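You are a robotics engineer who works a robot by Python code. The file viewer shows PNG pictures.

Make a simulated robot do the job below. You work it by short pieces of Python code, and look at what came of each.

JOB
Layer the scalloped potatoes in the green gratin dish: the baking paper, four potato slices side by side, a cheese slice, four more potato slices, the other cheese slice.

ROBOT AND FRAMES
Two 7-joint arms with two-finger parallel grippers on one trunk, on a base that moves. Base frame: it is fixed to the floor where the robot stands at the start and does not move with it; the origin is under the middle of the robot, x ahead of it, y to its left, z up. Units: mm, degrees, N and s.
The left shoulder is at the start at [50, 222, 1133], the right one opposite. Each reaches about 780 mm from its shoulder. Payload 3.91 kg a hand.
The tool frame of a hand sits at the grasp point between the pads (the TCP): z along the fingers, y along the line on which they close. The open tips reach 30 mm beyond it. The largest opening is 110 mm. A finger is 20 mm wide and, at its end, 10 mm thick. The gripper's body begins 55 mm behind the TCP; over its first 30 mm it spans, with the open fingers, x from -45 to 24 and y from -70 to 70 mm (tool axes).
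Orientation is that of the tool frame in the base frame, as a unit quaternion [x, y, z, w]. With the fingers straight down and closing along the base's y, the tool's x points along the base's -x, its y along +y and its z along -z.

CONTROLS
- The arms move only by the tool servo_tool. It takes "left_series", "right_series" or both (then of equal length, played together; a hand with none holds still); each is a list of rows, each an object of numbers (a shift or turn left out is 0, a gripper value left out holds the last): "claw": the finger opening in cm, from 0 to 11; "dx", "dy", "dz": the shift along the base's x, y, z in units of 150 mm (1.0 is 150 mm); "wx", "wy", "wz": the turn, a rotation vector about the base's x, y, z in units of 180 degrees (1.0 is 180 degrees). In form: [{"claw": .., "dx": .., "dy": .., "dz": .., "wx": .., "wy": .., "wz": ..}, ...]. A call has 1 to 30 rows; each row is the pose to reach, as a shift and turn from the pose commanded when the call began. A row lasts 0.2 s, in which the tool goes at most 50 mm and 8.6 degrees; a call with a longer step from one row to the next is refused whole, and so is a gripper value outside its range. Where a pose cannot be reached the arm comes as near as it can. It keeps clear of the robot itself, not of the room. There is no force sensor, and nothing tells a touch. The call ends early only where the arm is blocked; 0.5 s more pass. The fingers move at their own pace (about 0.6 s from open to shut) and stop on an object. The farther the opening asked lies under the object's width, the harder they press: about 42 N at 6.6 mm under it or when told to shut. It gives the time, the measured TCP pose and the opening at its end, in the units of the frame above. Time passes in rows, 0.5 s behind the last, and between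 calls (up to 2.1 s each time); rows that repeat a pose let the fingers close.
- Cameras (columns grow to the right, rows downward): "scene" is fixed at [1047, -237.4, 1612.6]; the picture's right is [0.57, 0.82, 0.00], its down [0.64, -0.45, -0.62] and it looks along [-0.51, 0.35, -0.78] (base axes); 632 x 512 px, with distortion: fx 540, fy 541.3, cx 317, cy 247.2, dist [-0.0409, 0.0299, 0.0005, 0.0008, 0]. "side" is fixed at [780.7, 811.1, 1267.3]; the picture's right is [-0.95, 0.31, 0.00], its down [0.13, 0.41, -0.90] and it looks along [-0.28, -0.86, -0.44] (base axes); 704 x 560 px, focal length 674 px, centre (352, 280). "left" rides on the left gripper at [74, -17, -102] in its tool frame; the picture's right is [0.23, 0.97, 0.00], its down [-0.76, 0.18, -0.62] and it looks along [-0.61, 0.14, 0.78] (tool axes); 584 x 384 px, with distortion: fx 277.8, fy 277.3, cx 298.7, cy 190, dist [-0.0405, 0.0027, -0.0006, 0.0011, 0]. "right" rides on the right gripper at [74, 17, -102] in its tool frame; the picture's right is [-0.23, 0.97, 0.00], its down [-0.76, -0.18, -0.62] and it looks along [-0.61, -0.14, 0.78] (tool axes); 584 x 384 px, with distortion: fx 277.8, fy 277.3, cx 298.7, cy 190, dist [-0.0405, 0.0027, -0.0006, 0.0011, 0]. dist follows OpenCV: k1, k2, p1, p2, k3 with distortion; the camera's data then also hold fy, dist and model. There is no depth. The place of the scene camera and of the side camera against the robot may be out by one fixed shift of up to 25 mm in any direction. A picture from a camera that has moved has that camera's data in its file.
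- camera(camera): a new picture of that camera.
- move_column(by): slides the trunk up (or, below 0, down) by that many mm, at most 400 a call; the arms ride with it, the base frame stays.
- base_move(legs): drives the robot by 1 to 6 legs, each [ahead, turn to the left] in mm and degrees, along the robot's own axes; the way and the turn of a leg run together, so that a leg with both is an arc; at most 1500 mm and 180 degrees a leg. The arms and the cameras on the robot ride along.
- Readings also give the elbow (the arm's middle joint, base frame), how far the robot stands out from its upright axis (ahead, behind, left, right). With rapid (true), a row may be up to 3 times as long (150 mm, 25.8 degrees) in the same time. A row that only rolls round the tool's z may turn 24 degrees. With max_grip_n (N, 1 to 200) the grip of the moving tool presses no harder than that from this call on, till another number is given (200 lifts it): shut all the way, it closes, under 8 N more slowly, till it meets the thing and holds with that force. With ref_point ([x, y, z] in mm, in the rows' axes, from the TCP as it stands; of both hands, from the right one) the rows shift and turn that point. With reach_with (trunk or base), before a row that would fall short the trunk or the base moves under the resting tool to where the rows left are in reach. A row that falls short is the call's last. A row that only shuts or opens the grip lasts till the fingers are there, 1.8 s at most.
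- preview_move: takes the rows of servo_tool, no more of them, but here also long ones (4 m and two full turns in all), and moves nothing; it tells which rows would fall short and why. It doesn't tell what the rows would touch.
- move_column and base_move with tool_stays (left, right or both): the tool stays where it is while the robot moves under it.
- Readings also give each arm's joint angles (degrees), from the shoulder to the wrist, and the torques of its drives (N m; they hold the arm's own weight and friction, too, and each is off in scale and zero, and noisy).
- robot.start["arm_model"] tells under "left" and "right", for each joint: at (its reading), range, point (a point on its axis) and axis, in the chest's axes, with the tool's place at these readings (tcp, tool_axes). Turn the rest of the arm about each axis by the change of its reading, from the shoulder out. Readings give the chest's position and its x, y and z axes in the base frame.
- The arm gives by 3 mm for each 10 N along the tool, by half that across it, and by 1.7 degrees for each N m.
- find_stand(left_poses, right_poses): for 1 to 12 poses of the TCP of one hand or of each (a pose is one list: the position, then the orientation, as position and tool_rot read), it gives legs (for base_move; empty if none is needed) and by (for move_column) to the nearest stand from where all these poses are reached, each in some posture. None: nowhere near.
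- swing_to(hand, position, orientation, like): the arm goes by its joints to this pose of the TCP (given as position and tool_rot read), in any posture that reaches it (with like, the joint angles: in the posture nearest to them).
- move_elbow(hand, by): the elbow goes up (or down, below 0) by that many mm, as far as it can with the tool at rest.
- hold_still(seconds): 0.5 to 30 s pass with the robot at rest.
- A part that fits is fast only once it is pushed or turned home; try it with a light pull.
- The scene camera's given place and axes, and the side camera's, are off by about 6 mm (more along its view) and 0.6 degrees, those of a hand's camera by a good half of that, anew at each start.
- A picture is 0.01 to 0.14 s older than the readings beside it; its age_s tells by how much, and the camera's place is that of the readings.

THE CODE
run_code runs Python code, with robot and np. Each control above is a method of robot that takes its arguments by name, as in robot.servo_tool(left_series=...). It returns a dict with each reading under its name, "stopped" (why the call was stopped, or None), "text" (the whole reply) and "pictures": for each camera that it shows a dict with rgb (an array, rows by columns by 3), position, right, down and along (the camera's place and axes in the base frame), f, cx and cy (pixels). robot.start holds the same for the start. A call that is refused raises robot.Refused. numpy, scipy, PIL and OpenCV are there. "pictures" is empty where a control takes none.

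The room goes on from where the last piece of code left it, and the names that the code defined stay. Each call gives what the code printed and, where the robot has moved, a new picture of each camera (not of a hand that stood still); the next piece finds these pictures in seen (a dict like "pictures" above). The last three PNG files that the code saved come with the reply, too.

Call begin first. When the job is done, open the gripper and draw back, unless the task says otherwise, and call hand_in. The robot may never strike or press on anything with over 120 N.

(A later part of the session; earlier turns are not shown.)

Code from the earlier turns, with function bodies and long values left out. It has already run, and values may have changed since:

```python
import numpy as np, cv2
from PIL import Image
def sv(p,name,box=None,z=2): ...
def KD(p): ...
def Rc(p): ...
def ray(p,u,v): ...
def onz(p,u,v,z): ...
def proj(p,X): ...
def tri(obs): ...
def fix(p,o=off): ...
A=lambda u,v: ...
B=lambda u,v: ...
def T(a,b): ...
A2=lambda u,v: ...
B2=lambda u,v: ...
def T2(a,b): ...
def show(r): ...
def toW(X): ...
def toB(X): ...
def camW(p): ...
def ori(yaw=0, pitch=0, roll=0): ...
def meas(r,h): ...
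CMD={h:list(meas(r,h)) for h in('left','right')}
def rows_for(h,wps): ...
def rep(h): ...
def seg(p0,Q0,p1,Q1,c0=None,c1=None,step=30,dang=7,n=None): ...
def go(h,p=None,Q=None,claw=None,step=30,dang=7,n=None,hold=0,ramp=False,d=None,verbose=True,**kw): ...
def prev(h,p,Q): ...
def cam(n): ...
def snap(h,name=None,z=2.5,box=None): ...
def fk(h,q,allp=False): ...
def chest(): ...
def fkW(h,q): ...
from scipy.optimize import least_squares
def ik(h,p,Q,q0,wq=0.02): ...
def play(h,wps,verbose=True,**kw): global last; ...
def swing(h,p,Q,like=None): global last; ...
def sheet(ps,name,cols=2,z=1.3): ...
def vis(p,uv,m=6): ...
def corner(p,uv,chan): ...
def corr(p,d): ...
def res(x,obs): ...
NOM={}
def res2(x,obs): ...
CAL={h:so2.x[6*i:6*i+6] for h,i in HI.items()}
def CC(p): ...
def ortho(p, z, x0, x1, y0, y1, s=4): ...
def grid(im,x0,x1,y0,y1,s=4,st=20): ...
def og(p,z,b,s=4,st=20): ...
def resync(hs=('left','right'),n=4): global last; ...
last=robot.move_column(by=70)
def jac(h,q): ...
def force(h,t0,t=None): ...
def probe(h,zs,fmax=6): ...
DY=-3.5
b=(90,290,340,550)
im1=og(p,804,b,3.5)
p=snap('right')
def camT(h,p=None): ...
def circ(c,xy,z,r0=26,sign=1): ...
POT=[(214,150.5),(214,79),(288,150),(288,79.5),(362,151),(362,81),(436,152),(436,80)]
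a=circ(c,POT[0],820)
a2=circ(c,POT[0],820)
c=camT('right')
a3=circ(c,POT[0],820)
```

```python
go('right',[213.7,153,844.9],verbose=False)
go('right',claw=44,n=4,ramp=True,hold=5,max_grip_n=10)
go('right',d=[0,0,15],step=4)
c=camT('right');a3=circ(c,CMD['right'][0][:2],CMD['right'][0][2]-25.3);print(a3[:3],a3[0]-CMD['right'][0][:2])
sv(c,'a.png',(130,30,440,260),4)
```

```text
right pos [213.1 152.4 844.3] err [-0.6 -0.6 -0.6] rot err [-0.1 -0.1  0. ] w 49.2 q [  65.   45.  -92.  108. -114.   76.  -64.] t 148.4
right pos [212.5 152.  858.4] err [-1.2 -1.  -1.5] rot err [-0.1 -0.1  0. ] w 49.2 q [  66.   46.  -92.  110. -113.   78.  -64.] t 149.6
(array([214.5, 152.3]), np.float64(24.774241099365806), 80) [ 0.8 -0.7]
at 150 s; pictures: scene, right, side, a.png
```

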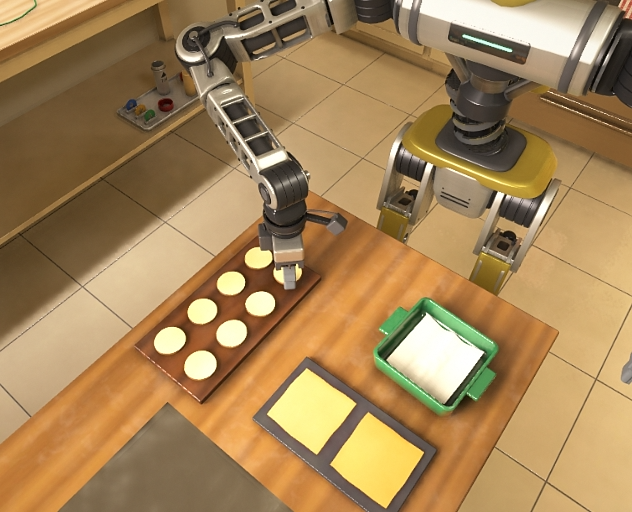

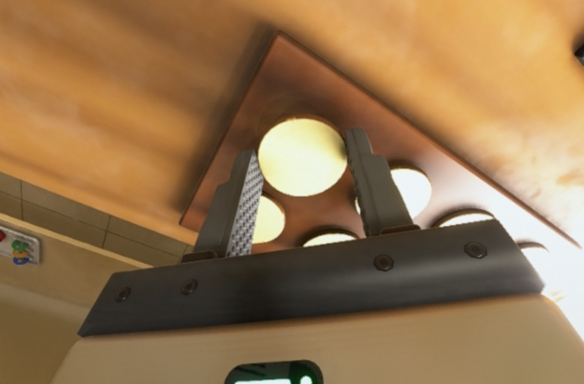

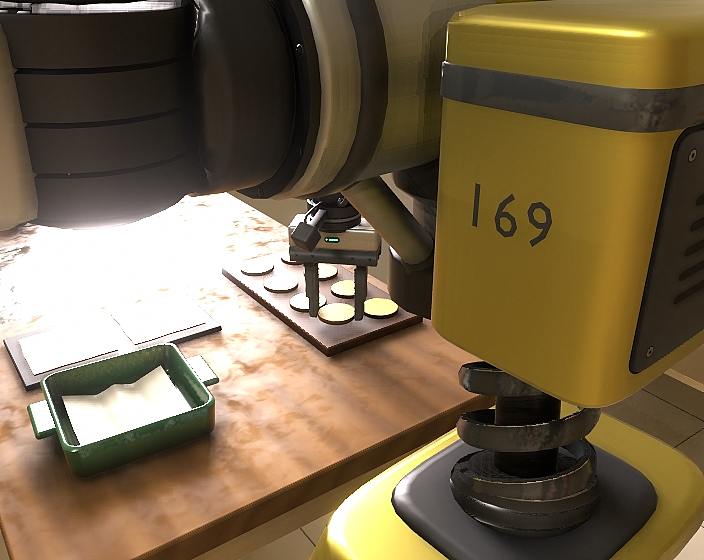

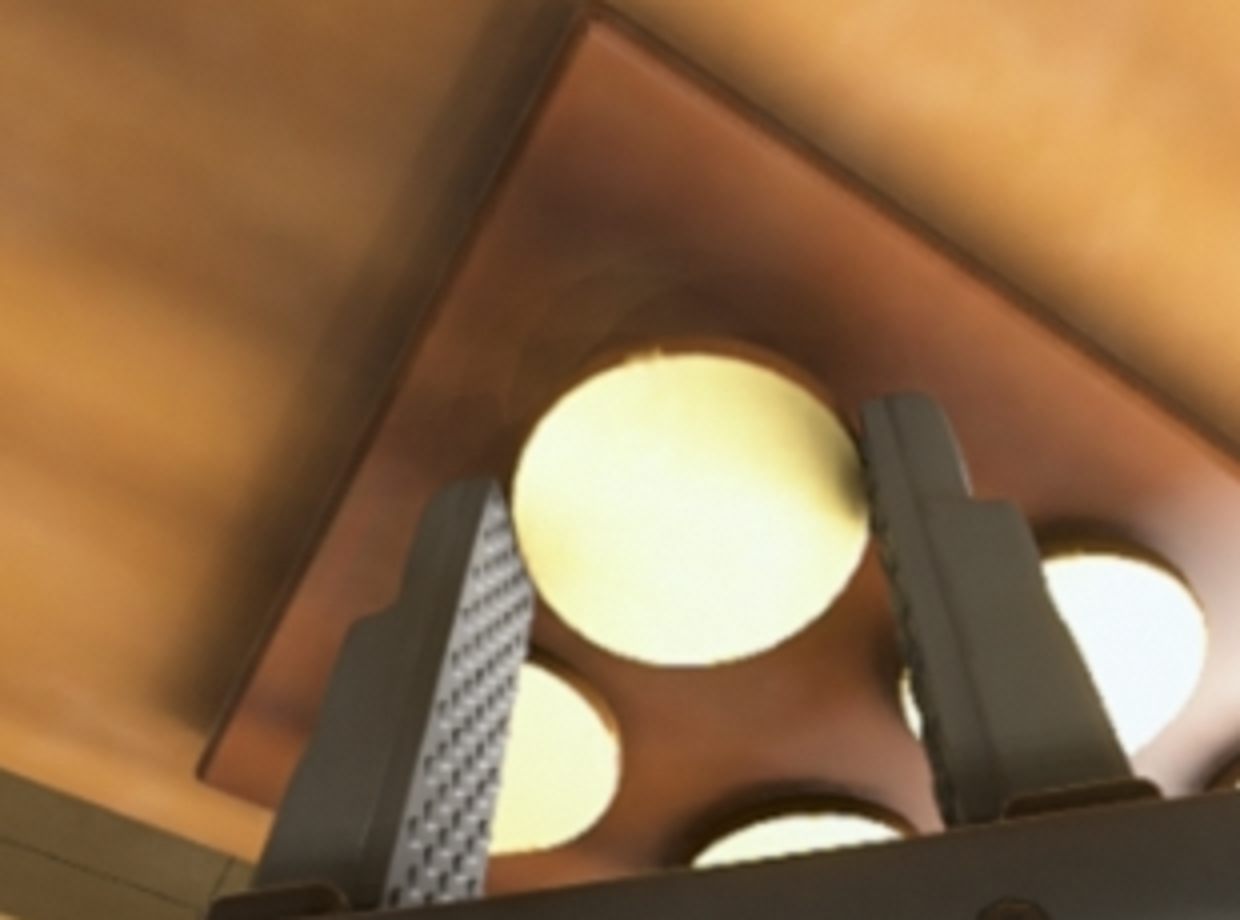

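```python
DC=np.array([189.,445.])
def dpt(a,b_):
    t=np.radians(DY);return DC+np.array([a*np.cos(t)-b_*np.sin(t),a*np.sin(t)+b_*np.cos(t)])
def dishview(c,z,s=4,slots=None):
    im=grid(ortho(c,z,*b,s),*b,s)
    px=lambda P_:(int(round((b[3]-P_[1])*s)),int(round((b[1]-P_[0])*s)))
    if slots is None:
        for hw in(69,74):
            cv2.polylines(im,[np.array([px(dpt(i*hw,j*hw)) for i,j in((1,1),(1,-1),(-1,-1),(-1,1))])],True,(255,0,0),1)
    else:
        for i,j in((1,1),(1,-1),(-1,-1),(-1,1)): cv2.circle(im,px(dpt(i*slots,j*slots)),int(25*s),(255,0,0),1)
    return im
go('right',d=[0,0,50],step=15)
go('right',[*dpt(0,0),915],ori(DY-45),step=30,hold=1)
c=camT('right');i1=dishview(c,843,3.5)
go('right',[*dpt(27.7,27.7),885],step=15,hold=1)
c=camT('right');Image.fromarray(np.hstack([i1,dishview(c,843,3.5)])).save('a.png')
```

```text
right pos [212.1 152.5 909. ] err [-1.6 -0.5 -0.9] rot err [-0.1 -0.1  0. ] w 49.2 q [  71.   48.  -88.  114. -107.   84.  -63.] t 150.8
right pos [189.  445.3 913.4] err [-0.   0.3 -1.6] rot err [-0.  -0.   0.3] w 49.2 q [  72.   -7.  -89.   76. -108.   88.  -44.] t 153.3
right pos [219.6 469.8 884.1] err [ 1.2 -1.2 -0.9] rot err [-0.  -0.   0.3] w 49.2 q [  70.  -15.  -91.   58. -108.   84.  -53.] t 154.4
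at 154 s; pictures: scene, right, side, a.png
```

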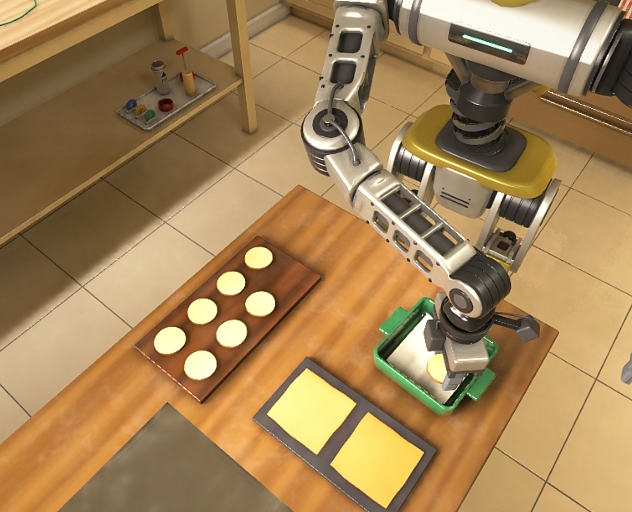

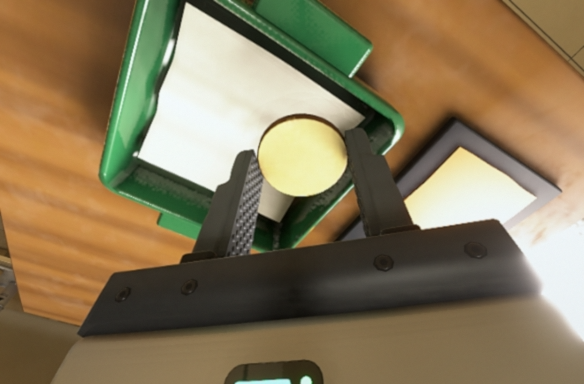

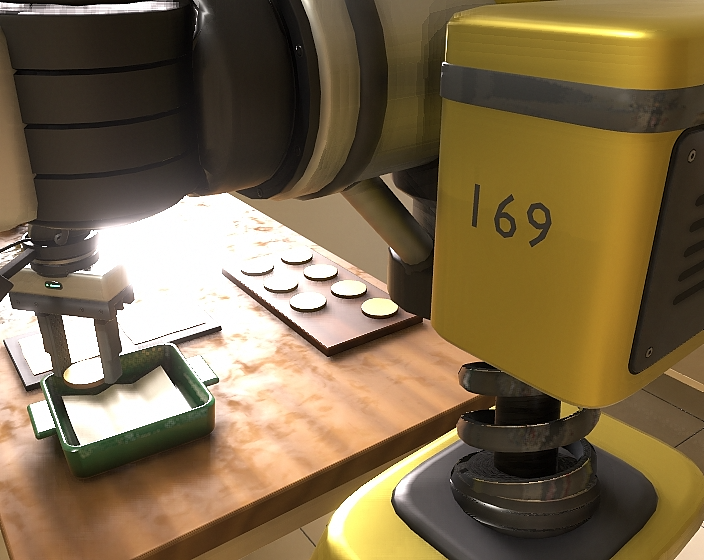

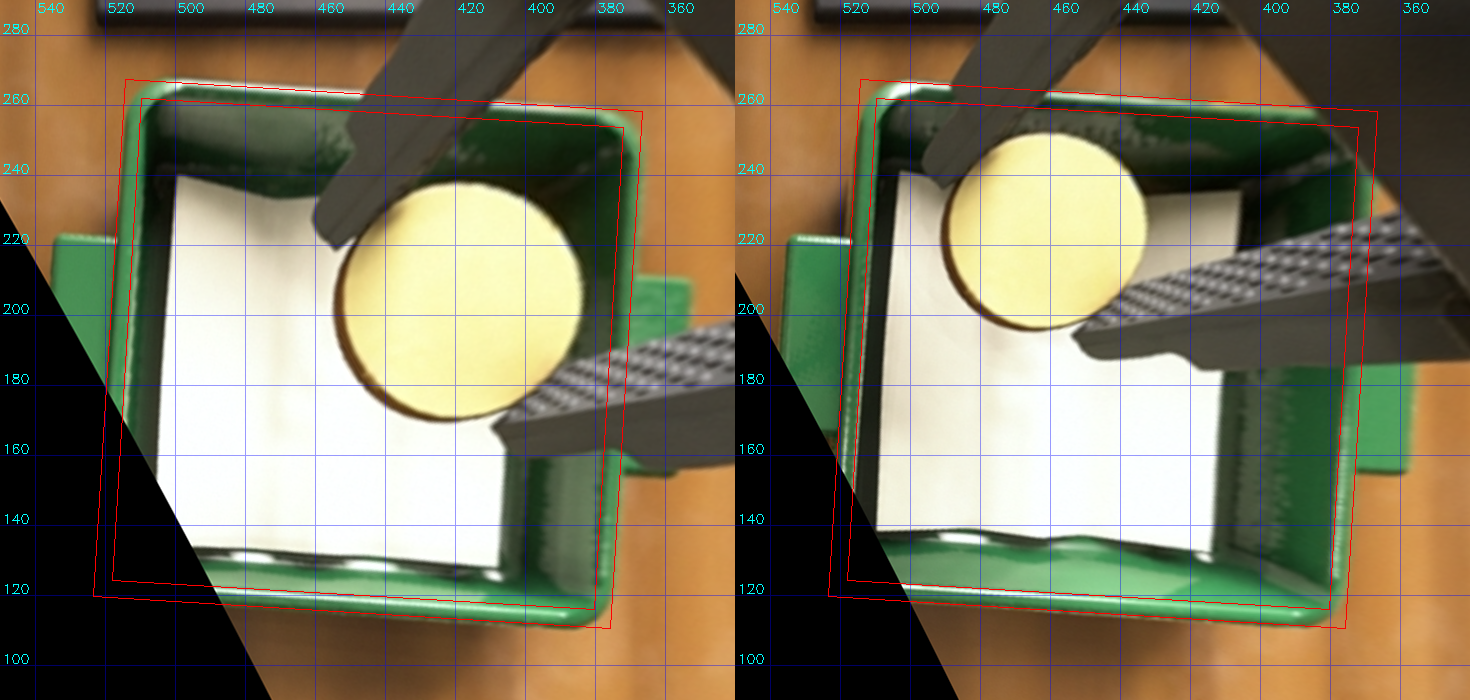

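```python
DC=np.array([189.2,445.5])
go('right',[*dpt(27.5,27.5),850],step=7)
t0=probe('right',np.array([842,840,839,838,837.3]),2.5)
c=camT('right');sv(c,'a.png',(100,0,480,260),3)
go('right',claw=55,n=1,hold=2)
go('right',d=[0,0,12],step=3)
go('right',[*dpt(10,10),920],step=15)
c=camT('right');Image.fromarray(dishview(c,811,4,27.5)).save('b.png')
sv(cam('side'),'c.png',(10,320,240,490),5)
```

```text
right pos [217.7 471.6 849.1] err [-0.6  0.3 -0.9] rot err [ 0.1 -0.1  0.3] w 49.2 q [  67.  -16.  -93.   54. -110.   80.  -55.] t 155.9
840.0 [217.8 469.3 840.5] F [-0.1 -0.4  0.1] [15.4 -4.7  4.3  2.1 -0.1  0.   0.1] 49.2
839.0 [217.9 470.4 839.3] F [ 0.1 -0.3  0.1] [15.3 -4.7  4.4  2.2 -0.   0.   0. ] 49.2
838.0 [218.  469.3 837.1] F [-0.2 -0.7  0.3] [15.4 -4.9  4.4  2.  -0.1  0.   0. ] 49.2
837.3 [218.  469.3 837.1] F [-0.   0.2 -0.8] [15.6 -4.5  4.6  2.1 -0.   0.1  0.1] 49.2
right pos [218.1 469.4 836.7] err [-0.2 -1.9 -0.6] rot err [ 0.2 -0.1  0.3] w 54.9 q [  66.  -16.  -94.   52. -110.   78.  -56.] t 159.8
right pos [219.  470.3 849.5] err [ 0.6 -1.   0.2] rot err [ 0.1 -0.1  0.3] w 54.9 q [  67.  -16.  -93.   54. -110.   80.  -55.] t 160.9
right pos [199.5 454.  919. ] err [-0.3 -0.9 -1. ] rot err [ 0.1 -0.1  0.3] w 54.9 q [  74.  -10.  -90.   71. -106.   88.  -46.] t 162.4
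at 162 s; pictures: scene, right, side, a.png, b.png, c.png
```

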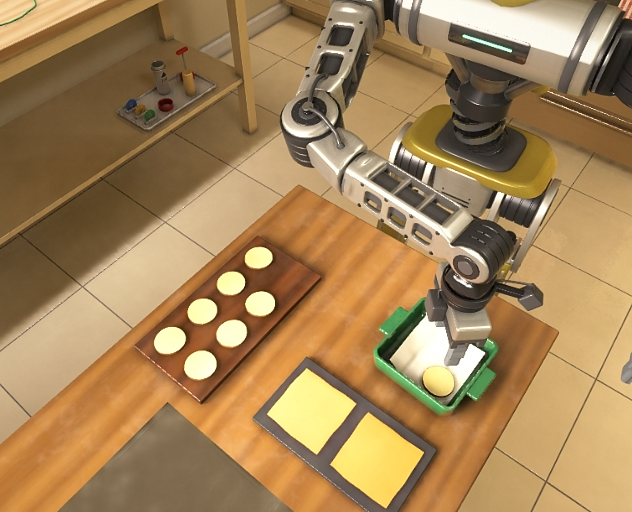

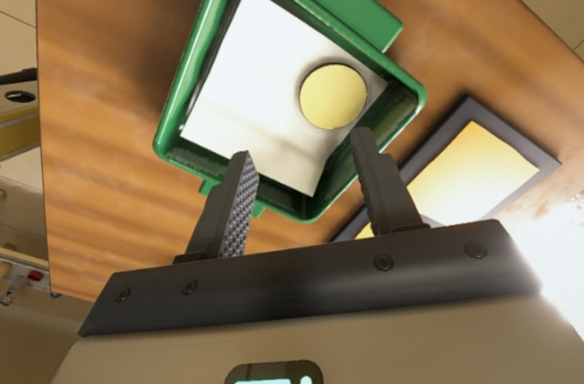

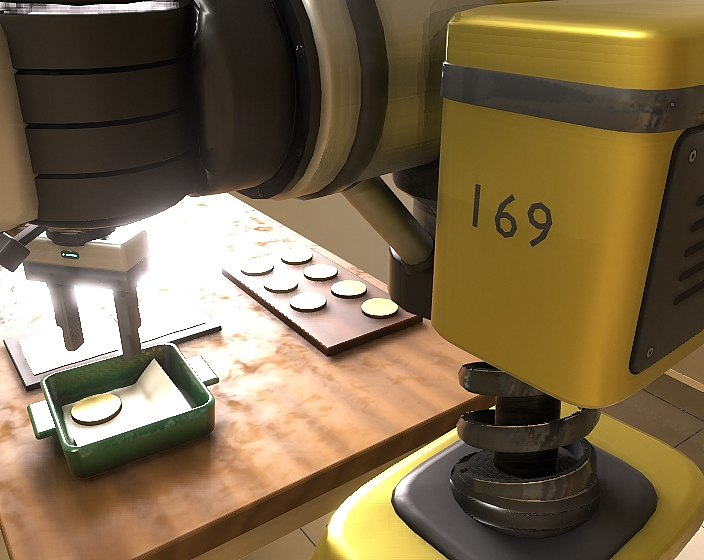

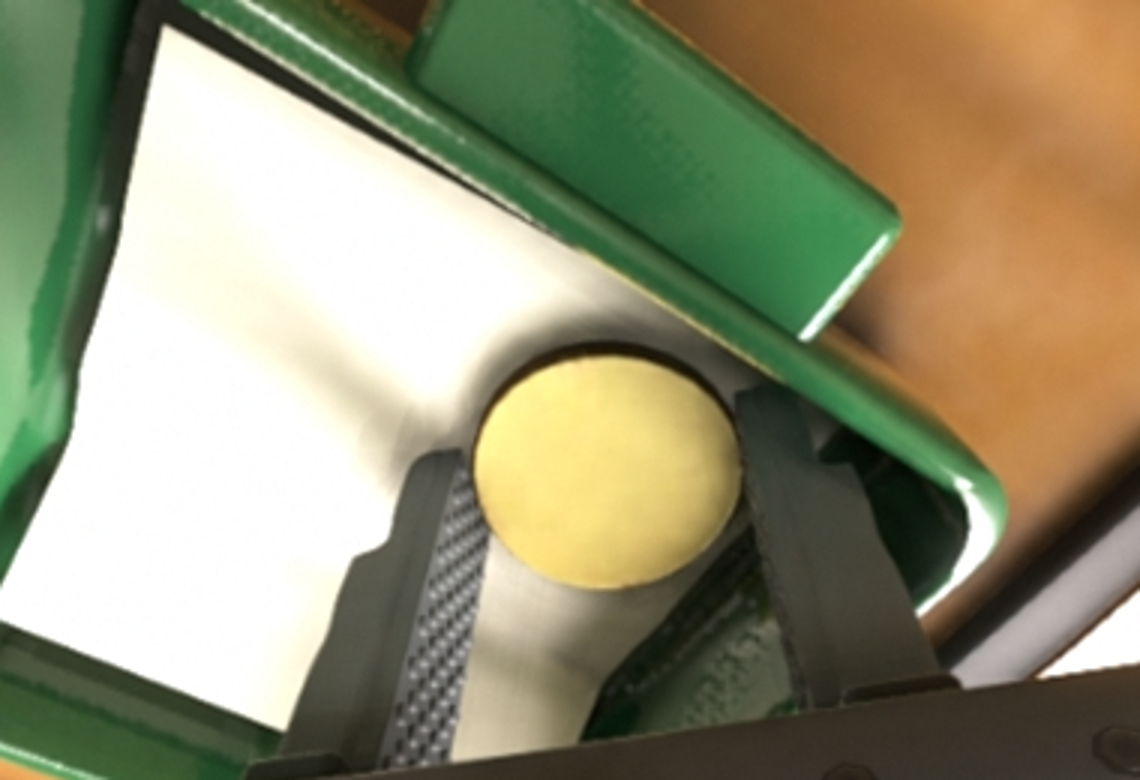

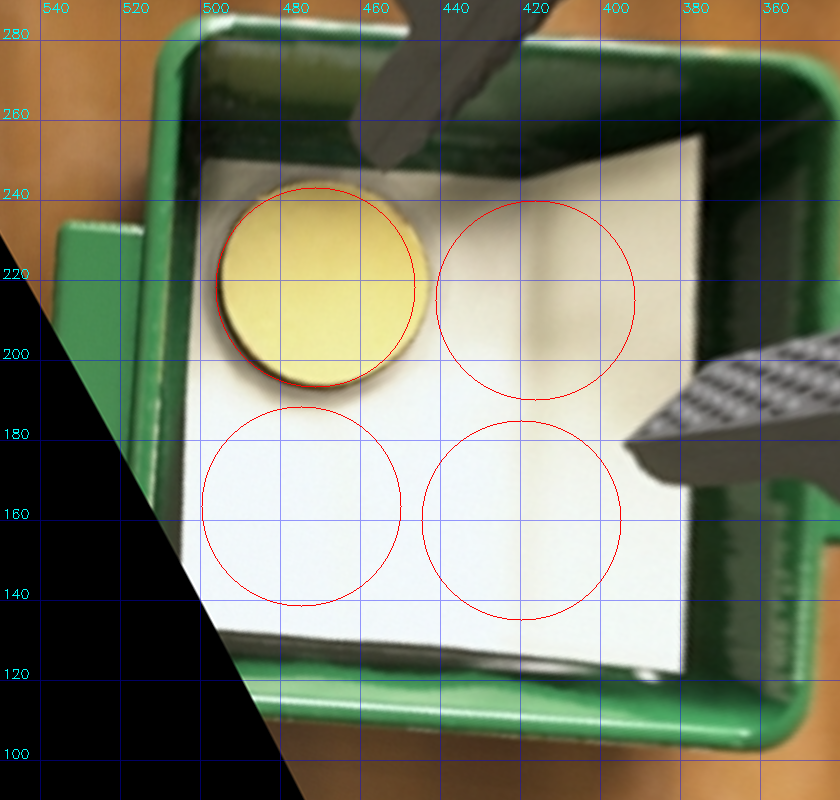

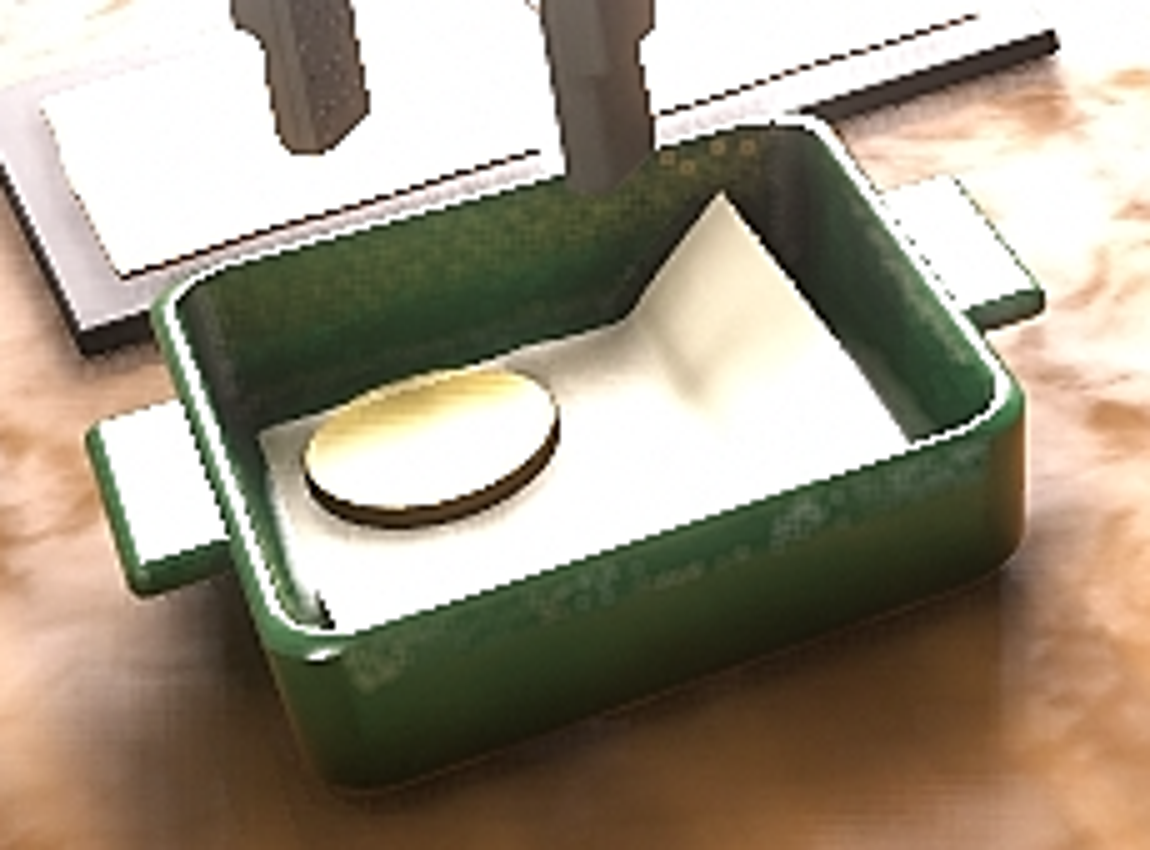

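```python
def pick(i,zb=844.9):
    h='right'
    go(h,[*POT[i],915],ori(-45),claw=64,step=35,verbose=False,max_grip_n=200)
    c=camT(h);a=circ(c,POT[i],819.5,25.2)
    go(h,[*a[0],862],step=12,hold=1,verbose=False)
    c=camT(h);a2=circ(c,a[0],819.5,25.2);print('found',a[:3],a2[:3],last[h+'_width'])
    assert np.linalg.norm(a2[0]-a[0])<4 and a2[2]>60
    go(h,[*a2[0],zb],step=4,hold=1)
    go(h,claw=44,n=4,ramp=True,hold=5,max_grip_n=10,verbose=False)
    go(h,d=[0,0,12],step=4,verbose=False)
    go(h,[*CMD[h][0][:2],912],step=15)
    c=camT(h);a3=circ(c,CMD[h][0][:2],CMD[h][0][2]-25.3,25);o=a3[0]-CMD[h][0][:2];print('in hand',o,a3[1:3])
    assert 46<last[h+'_width']<53
    return o,c
o,c=pick(1)
go('right',[*dpt(-27.5,-18),912],ori(DY-45),step=30)
go('right',[*dpt(-27.5,-18),860],step=12)
go('right',[*dpt(-27.5,-27.8),843],step=3)
c=camT('right');sv(c,'a.png',(100,0,480,260),3)
sv(cam('side'),'c.png',(10,320,240,490),5)
```

```text
found (array([214.3,  82.6]), np.float64(25.453305610903826), 90) (array([214.8,  81.4]), np.float64(25.47604526971383), 90) 64.2
right pos [212.6  80.  844.8] err [-2.2 -1.4 -0.1] rot err [0.1 0.1 0.2] w 64.2 q [  63.   57.  -91.  109. -112.   73.  -75.] t 167.9
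right pos [214.5  80.1 911. ] err [-0.3 -1.3 -1. ] rot err [-0.   0.1  0.2] w 49.5 q [  69.   60.  -87.  116. -106.   81.  -74.] t 173.2
in hand [0.8 0.9] (np.float64(25.37873837629103), 68)
right pos [159.7 428.5 912.7] err [-1.  -0.7  0.7] rot err [ 0.1  0.  -0.1] w 49.5 q [  70.   -4.  -89.   85. -110.   90.  -38.] t 176.1
right pos [159.7 428.6 859.8] err [-0.9 -0.6 -0.2] rot err [0.2 0.  0. ] w 49.5 q [  66.   -5.  -94.   80. -114.   84.  -40.] t 177.5
right pos [160.9 417.1 842.9] err [ 0.9 -2.3 -0.1] rot err [0.2 0.  0. ] w 49.5 q [  64.   -3.  -95.   81. -115.   82.  -40.] t 179.3
at 179 s; pictures: scene, right, side, a.png, c.png
```

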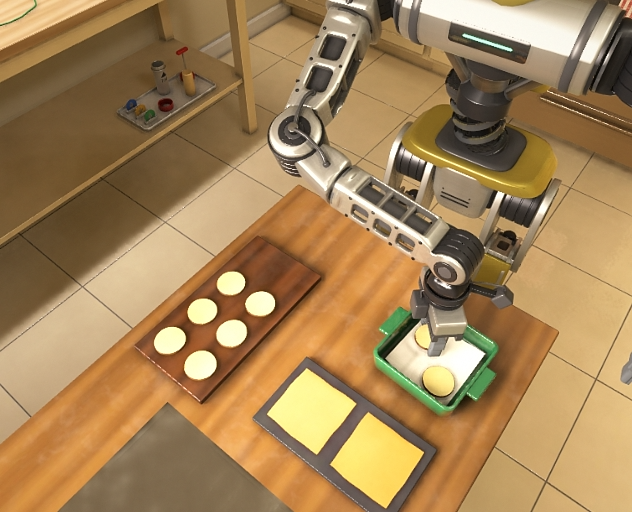

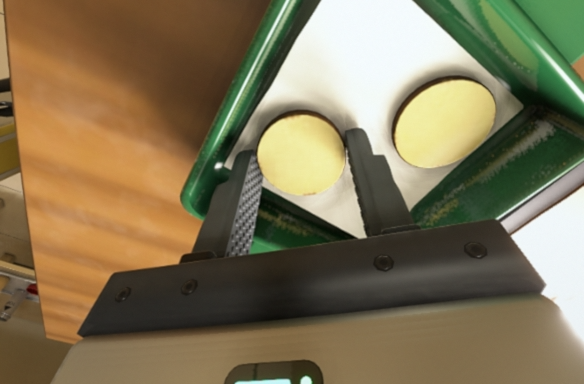

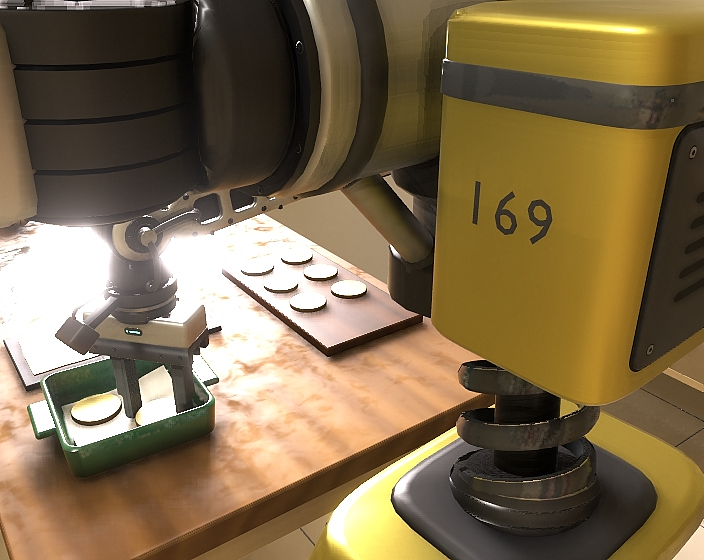

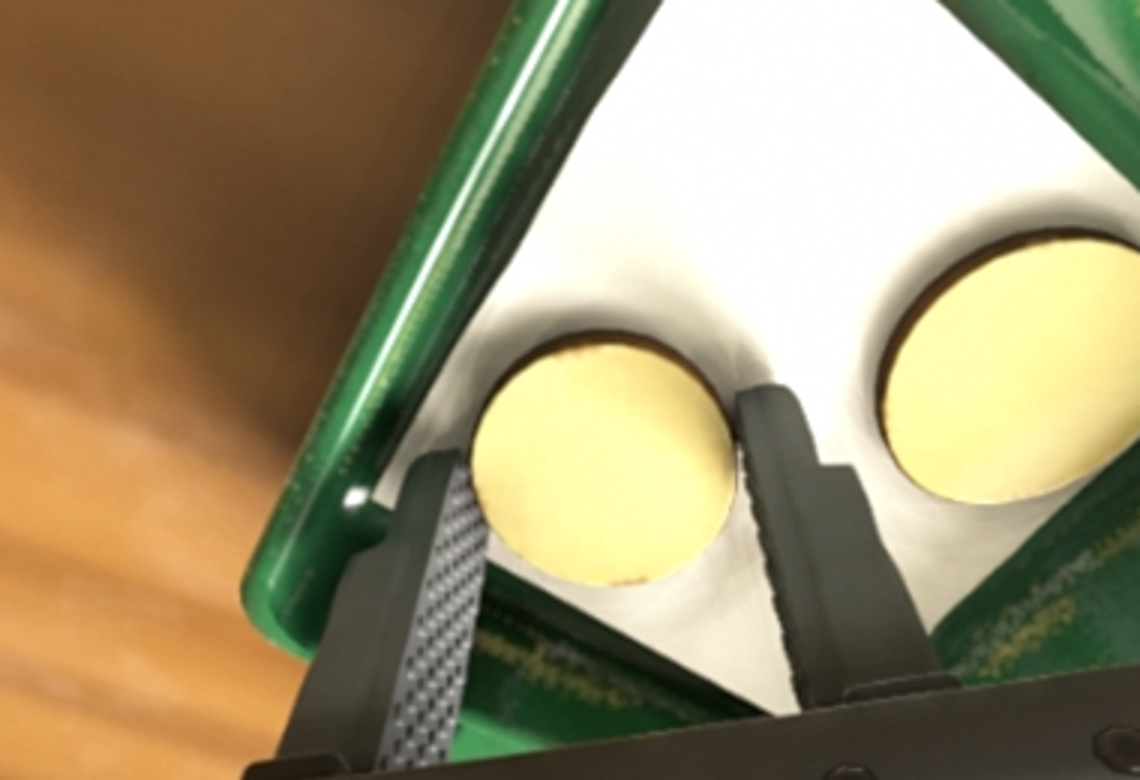

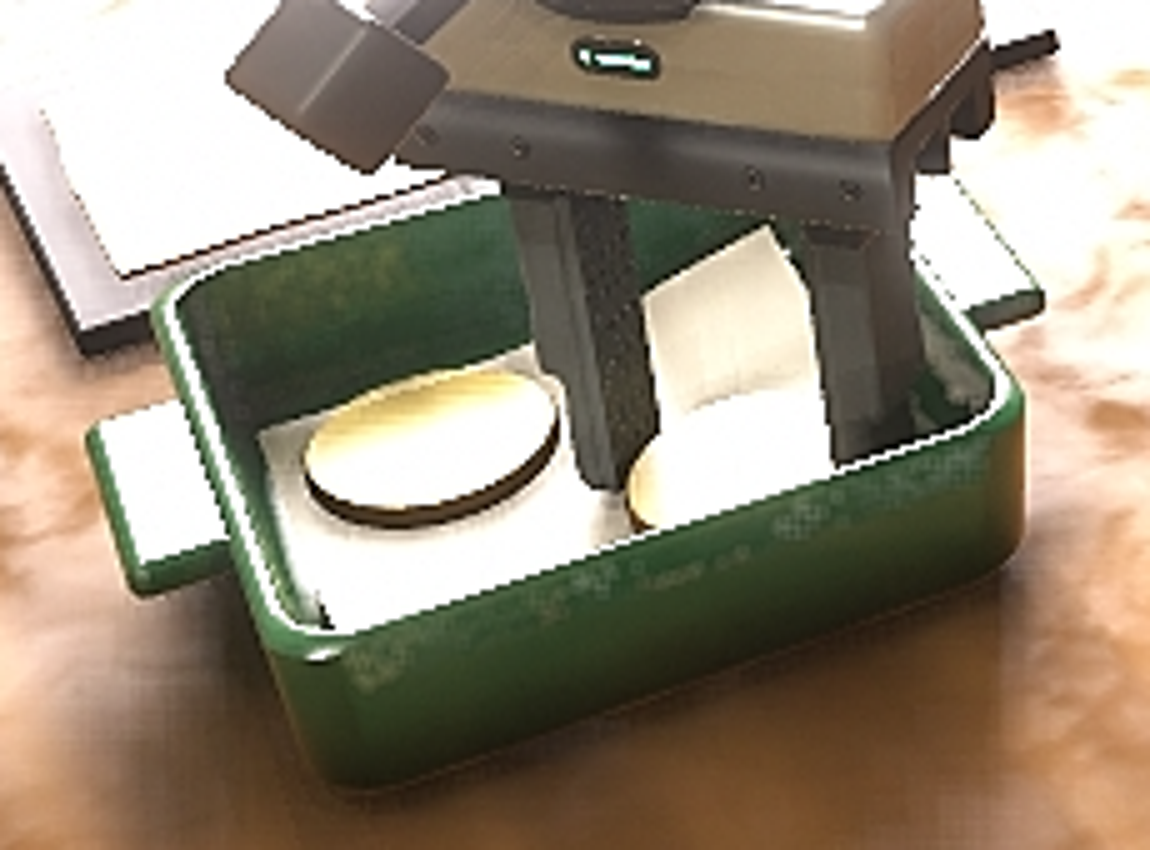

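```python
def release(ztop):
    h='right'
    go(h,claw=55,n=1,hold=2,verbose=False)
    go(h,d=[0,0,12],step=3,verbose=False)
    go(h,[*CMD[h][0][:2],885],step=12,verbose=False)
    go(h,[*dpt(0,0),925],step=15,claw=100,max_grip_n=200)
    c=camT(h);Image.fromarray(dishview(c,ztop,4,27.5)).save('b.png')
    sv(cam('side'),'c.png',(10,320,240,490),5);return c
go('right',[*dpt(-27.8,-28),837.4],step=2,hold=1)
c=release(811)
```

```text
right pos [159.8 418.1 837. ] err [ 0.  -1.2 -0.4] rot err [0.2 0.  0. ] w 49.5 q [  64.   -3.  -96.   80. -115.   82.  -40.] t 180.2
right pos [189.8 445.3 925.2] err [ 0.6 -0.2  0.2] rot err [ 0.2  0.  -0.1] w 99.3 q [  73.   -7.  -88.   76. -107.   90.  -43.] t 184.7
at 185 s; pictures: scene, right, side, b.png, c.png
```

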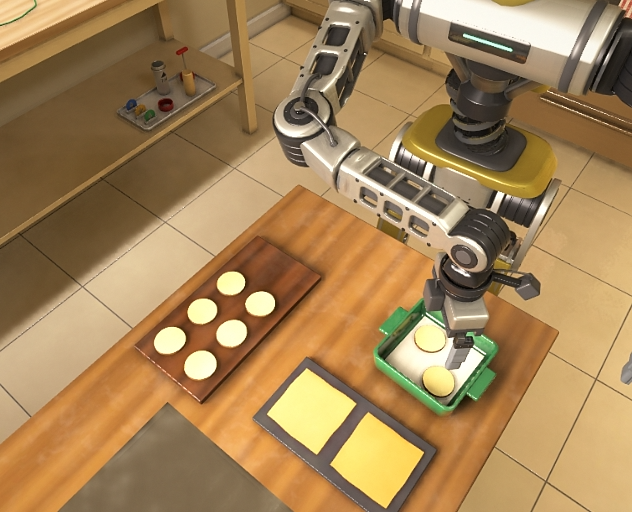

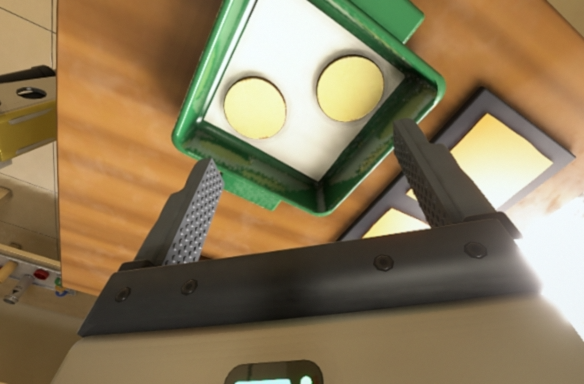

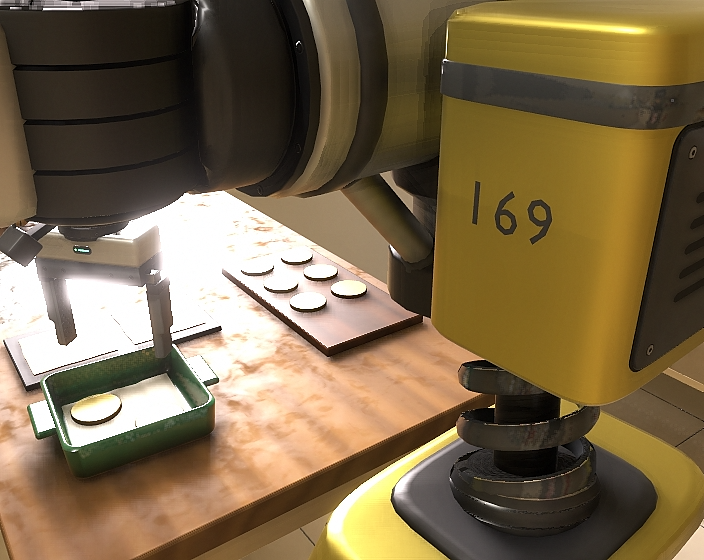

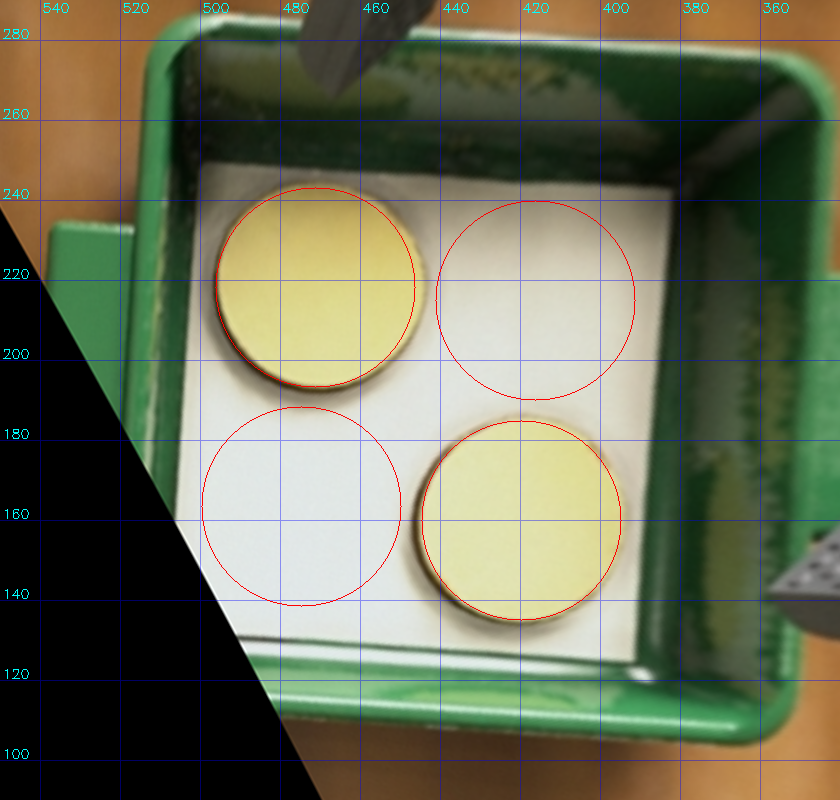

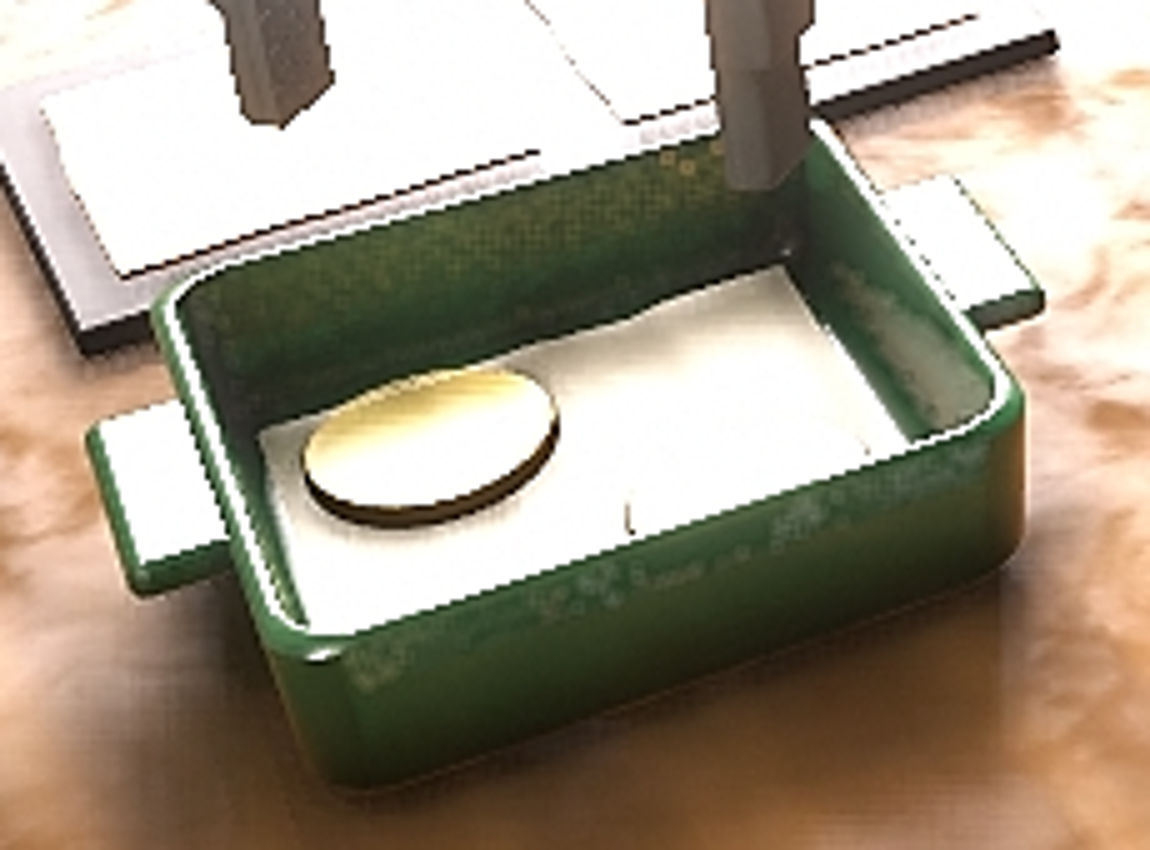

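```python
o,c=pick(2)
tg=dpt(27.8,-28.8)-o*0.7
go('right',[*tg,912],ori(DY-45),step=30)
go('right',[*tg,860],step=12)
go('right',[*tg,846],step=4,hold=1)
c=camT('right');Image.fromarray(dishview(c,812,4,27.5)).save('a.png')
```

```text
found (array([288.2, 150.3]), np.float64(25.556456042661193), 90) (array([288.9, 151.6]), np.float64(25.679404474682855), 90) 63.7
right pos [289.5 151.2 843.7] err [ 0.6 -0.4 -1.2] rot err [0.2 0.1 0. ] w 63.7 q [  66.   39.  -88.   89. -109.   76.  -78.] t 189.7
right pos [290.  149.9 912. ] err [ 1.1 -1.7  0. ] rot err [ 0.4 -0.   0. ] w 49.2 q [  72.   42.  -85.   96. -104.   84.  -76.] t 194.7
in hand [0.1 0.5] (np.float64(24.504602013299152), 64)
right pos [215.3 414.2 910.8] err [ 0.1 -0.6 -1.2] rot err [-0.  -0.   0.3] w 49.2 q [  72.   -2.  -88.   77. -108.   89.  -48.] t 197.2
right pos [214.8 414.6 860.7] err [-0.3 -0.1  0.7] rot err [ 0.  -0.1  0.3] w 49.2 q [  67.   -3.  -92.   72. -112.   83.  -50.] t 198.5
right pos [215.4 413.  844.8] err [ 0.2 -1.7 -1.2] rot err [ 0.  -0.1  0.4] w 49.2 q [  66.   -3.  -93.   71. -112.   81.  -51.] t 199.6
at 200 s; pictures: scene, right, side, a.png
```

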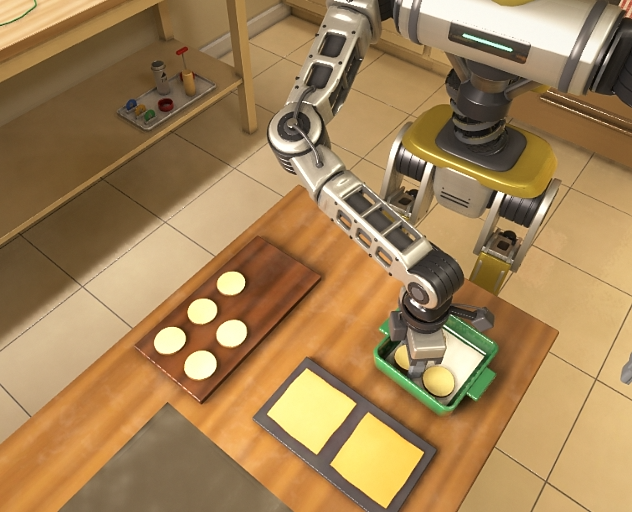

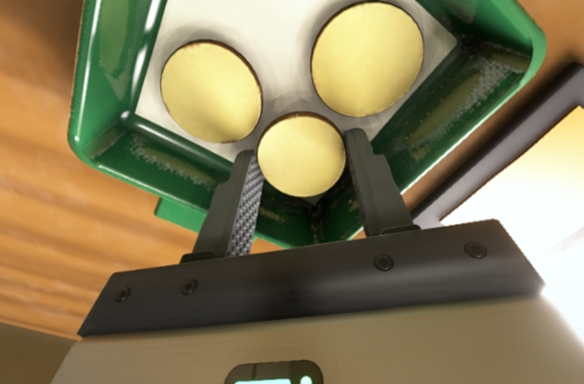

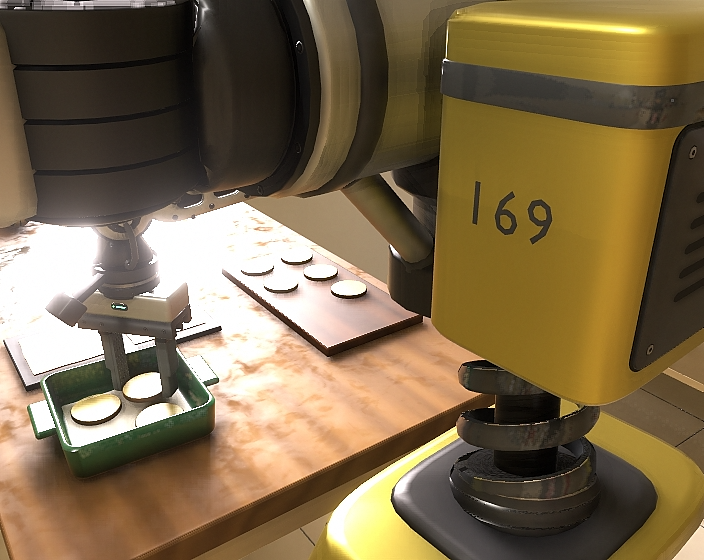

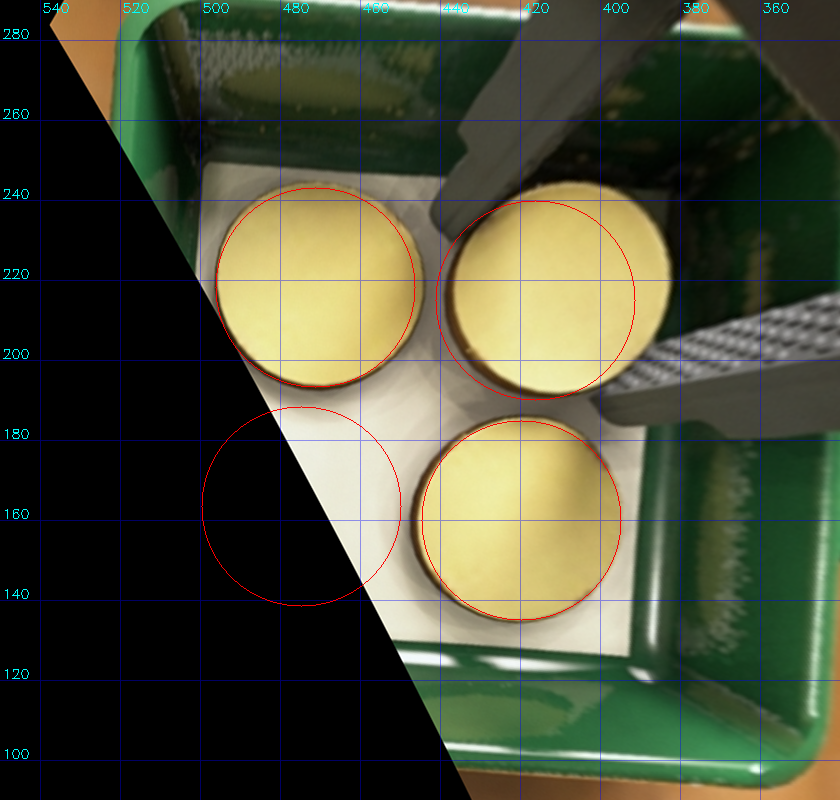

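```python
t0=probe('right',np.array([843,840,838.5,837.4]),3)
c=release(811)
o,c=pick(3)
tg=dpt(-28,28.3)-o*0.7
go('right',[*tg,912],ori(DY-45),step=30)
go('right',[*tg,860],step=12)
go('right',[*tg,846],step=4,hold=1)
c=camT('right');Image.fromarray(dishview(c,812,4,27.5)).save('a.png')
```

```text
840.0 [215.1 414.1 839.6] F [-0.3 -0.8  0.2] [15.7 -3.8  5.2  2.3 -0.1  0.1  0. ] 49.2
838.5 [216.2 412.8 837.7] F [-0.5 -0.6  0.7] [15.6 -3.5  5.2  2.1 -0.1  0.   0. ] 49.2
837.4 [215.  414.2 837.5] F [-0.1  1.1  0.1] [15.5 -2.7  5.   2.4 -0.1  0.   0.1] 49.2
right pos [188.7 444.4 923.6] err [-0.5 -1.1 -1.4] rot err [ 0.  -0.2  0.3] w 100.2 q [  73.   -7.  -88.   77. -108.   90.  -43.] t 205.8
found (array([290.8,  79.8]), np.float64(25.91955338565364), 90) (array([287.6,  79.6]), np.float64(25.788810557893267), 90) 64.3
right pos [287.6  77.7 843.6] err [ 0.1 -1.9 -1.3] rot err [ 0.3  0.1 -0.3] w 64.3 q [  65.   49.  -87.   92. -107.   74.  -85.] t 211.1
right pos [287.8  80.  910.6] err [ 0.3  0.4 -1.4] rot err [ 0.3 -0.1  0. ] w 49.3 q [  71.   52.  -84.   98. -103.   82.  -84.] t 216.2
in hand [-0.2  0.4] (np.float64(24.74820024844759), 72)
right pos [163.2 474.5 910. ] err [ 0.1 -0.7 -2. ] rot err [-0.  -0.  -0.1] w 49.3 q [  70.  -13.  -89.   72. -110.   90.  -41.] t 219.5
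right pos [162.3 473.6 858.7] err [-0.8 -1.6 -1.3] rot err [ 0.1  0.  -0. ] w 49.3 q [  66.  -14.  -93.   68. -113.   84.  -43.] t 220.8
right pos [163.9 474.3 845.6] err [ 0.7 -0.9 -0.4] rot err [ 0.1  0.  -0. ] w 49.3 q [  64.  -14.  -94.   66. -114.   82.  -44.] t 221.8
at 222 s; pictures: scene, right, side, b.png, c.png, a.png
```

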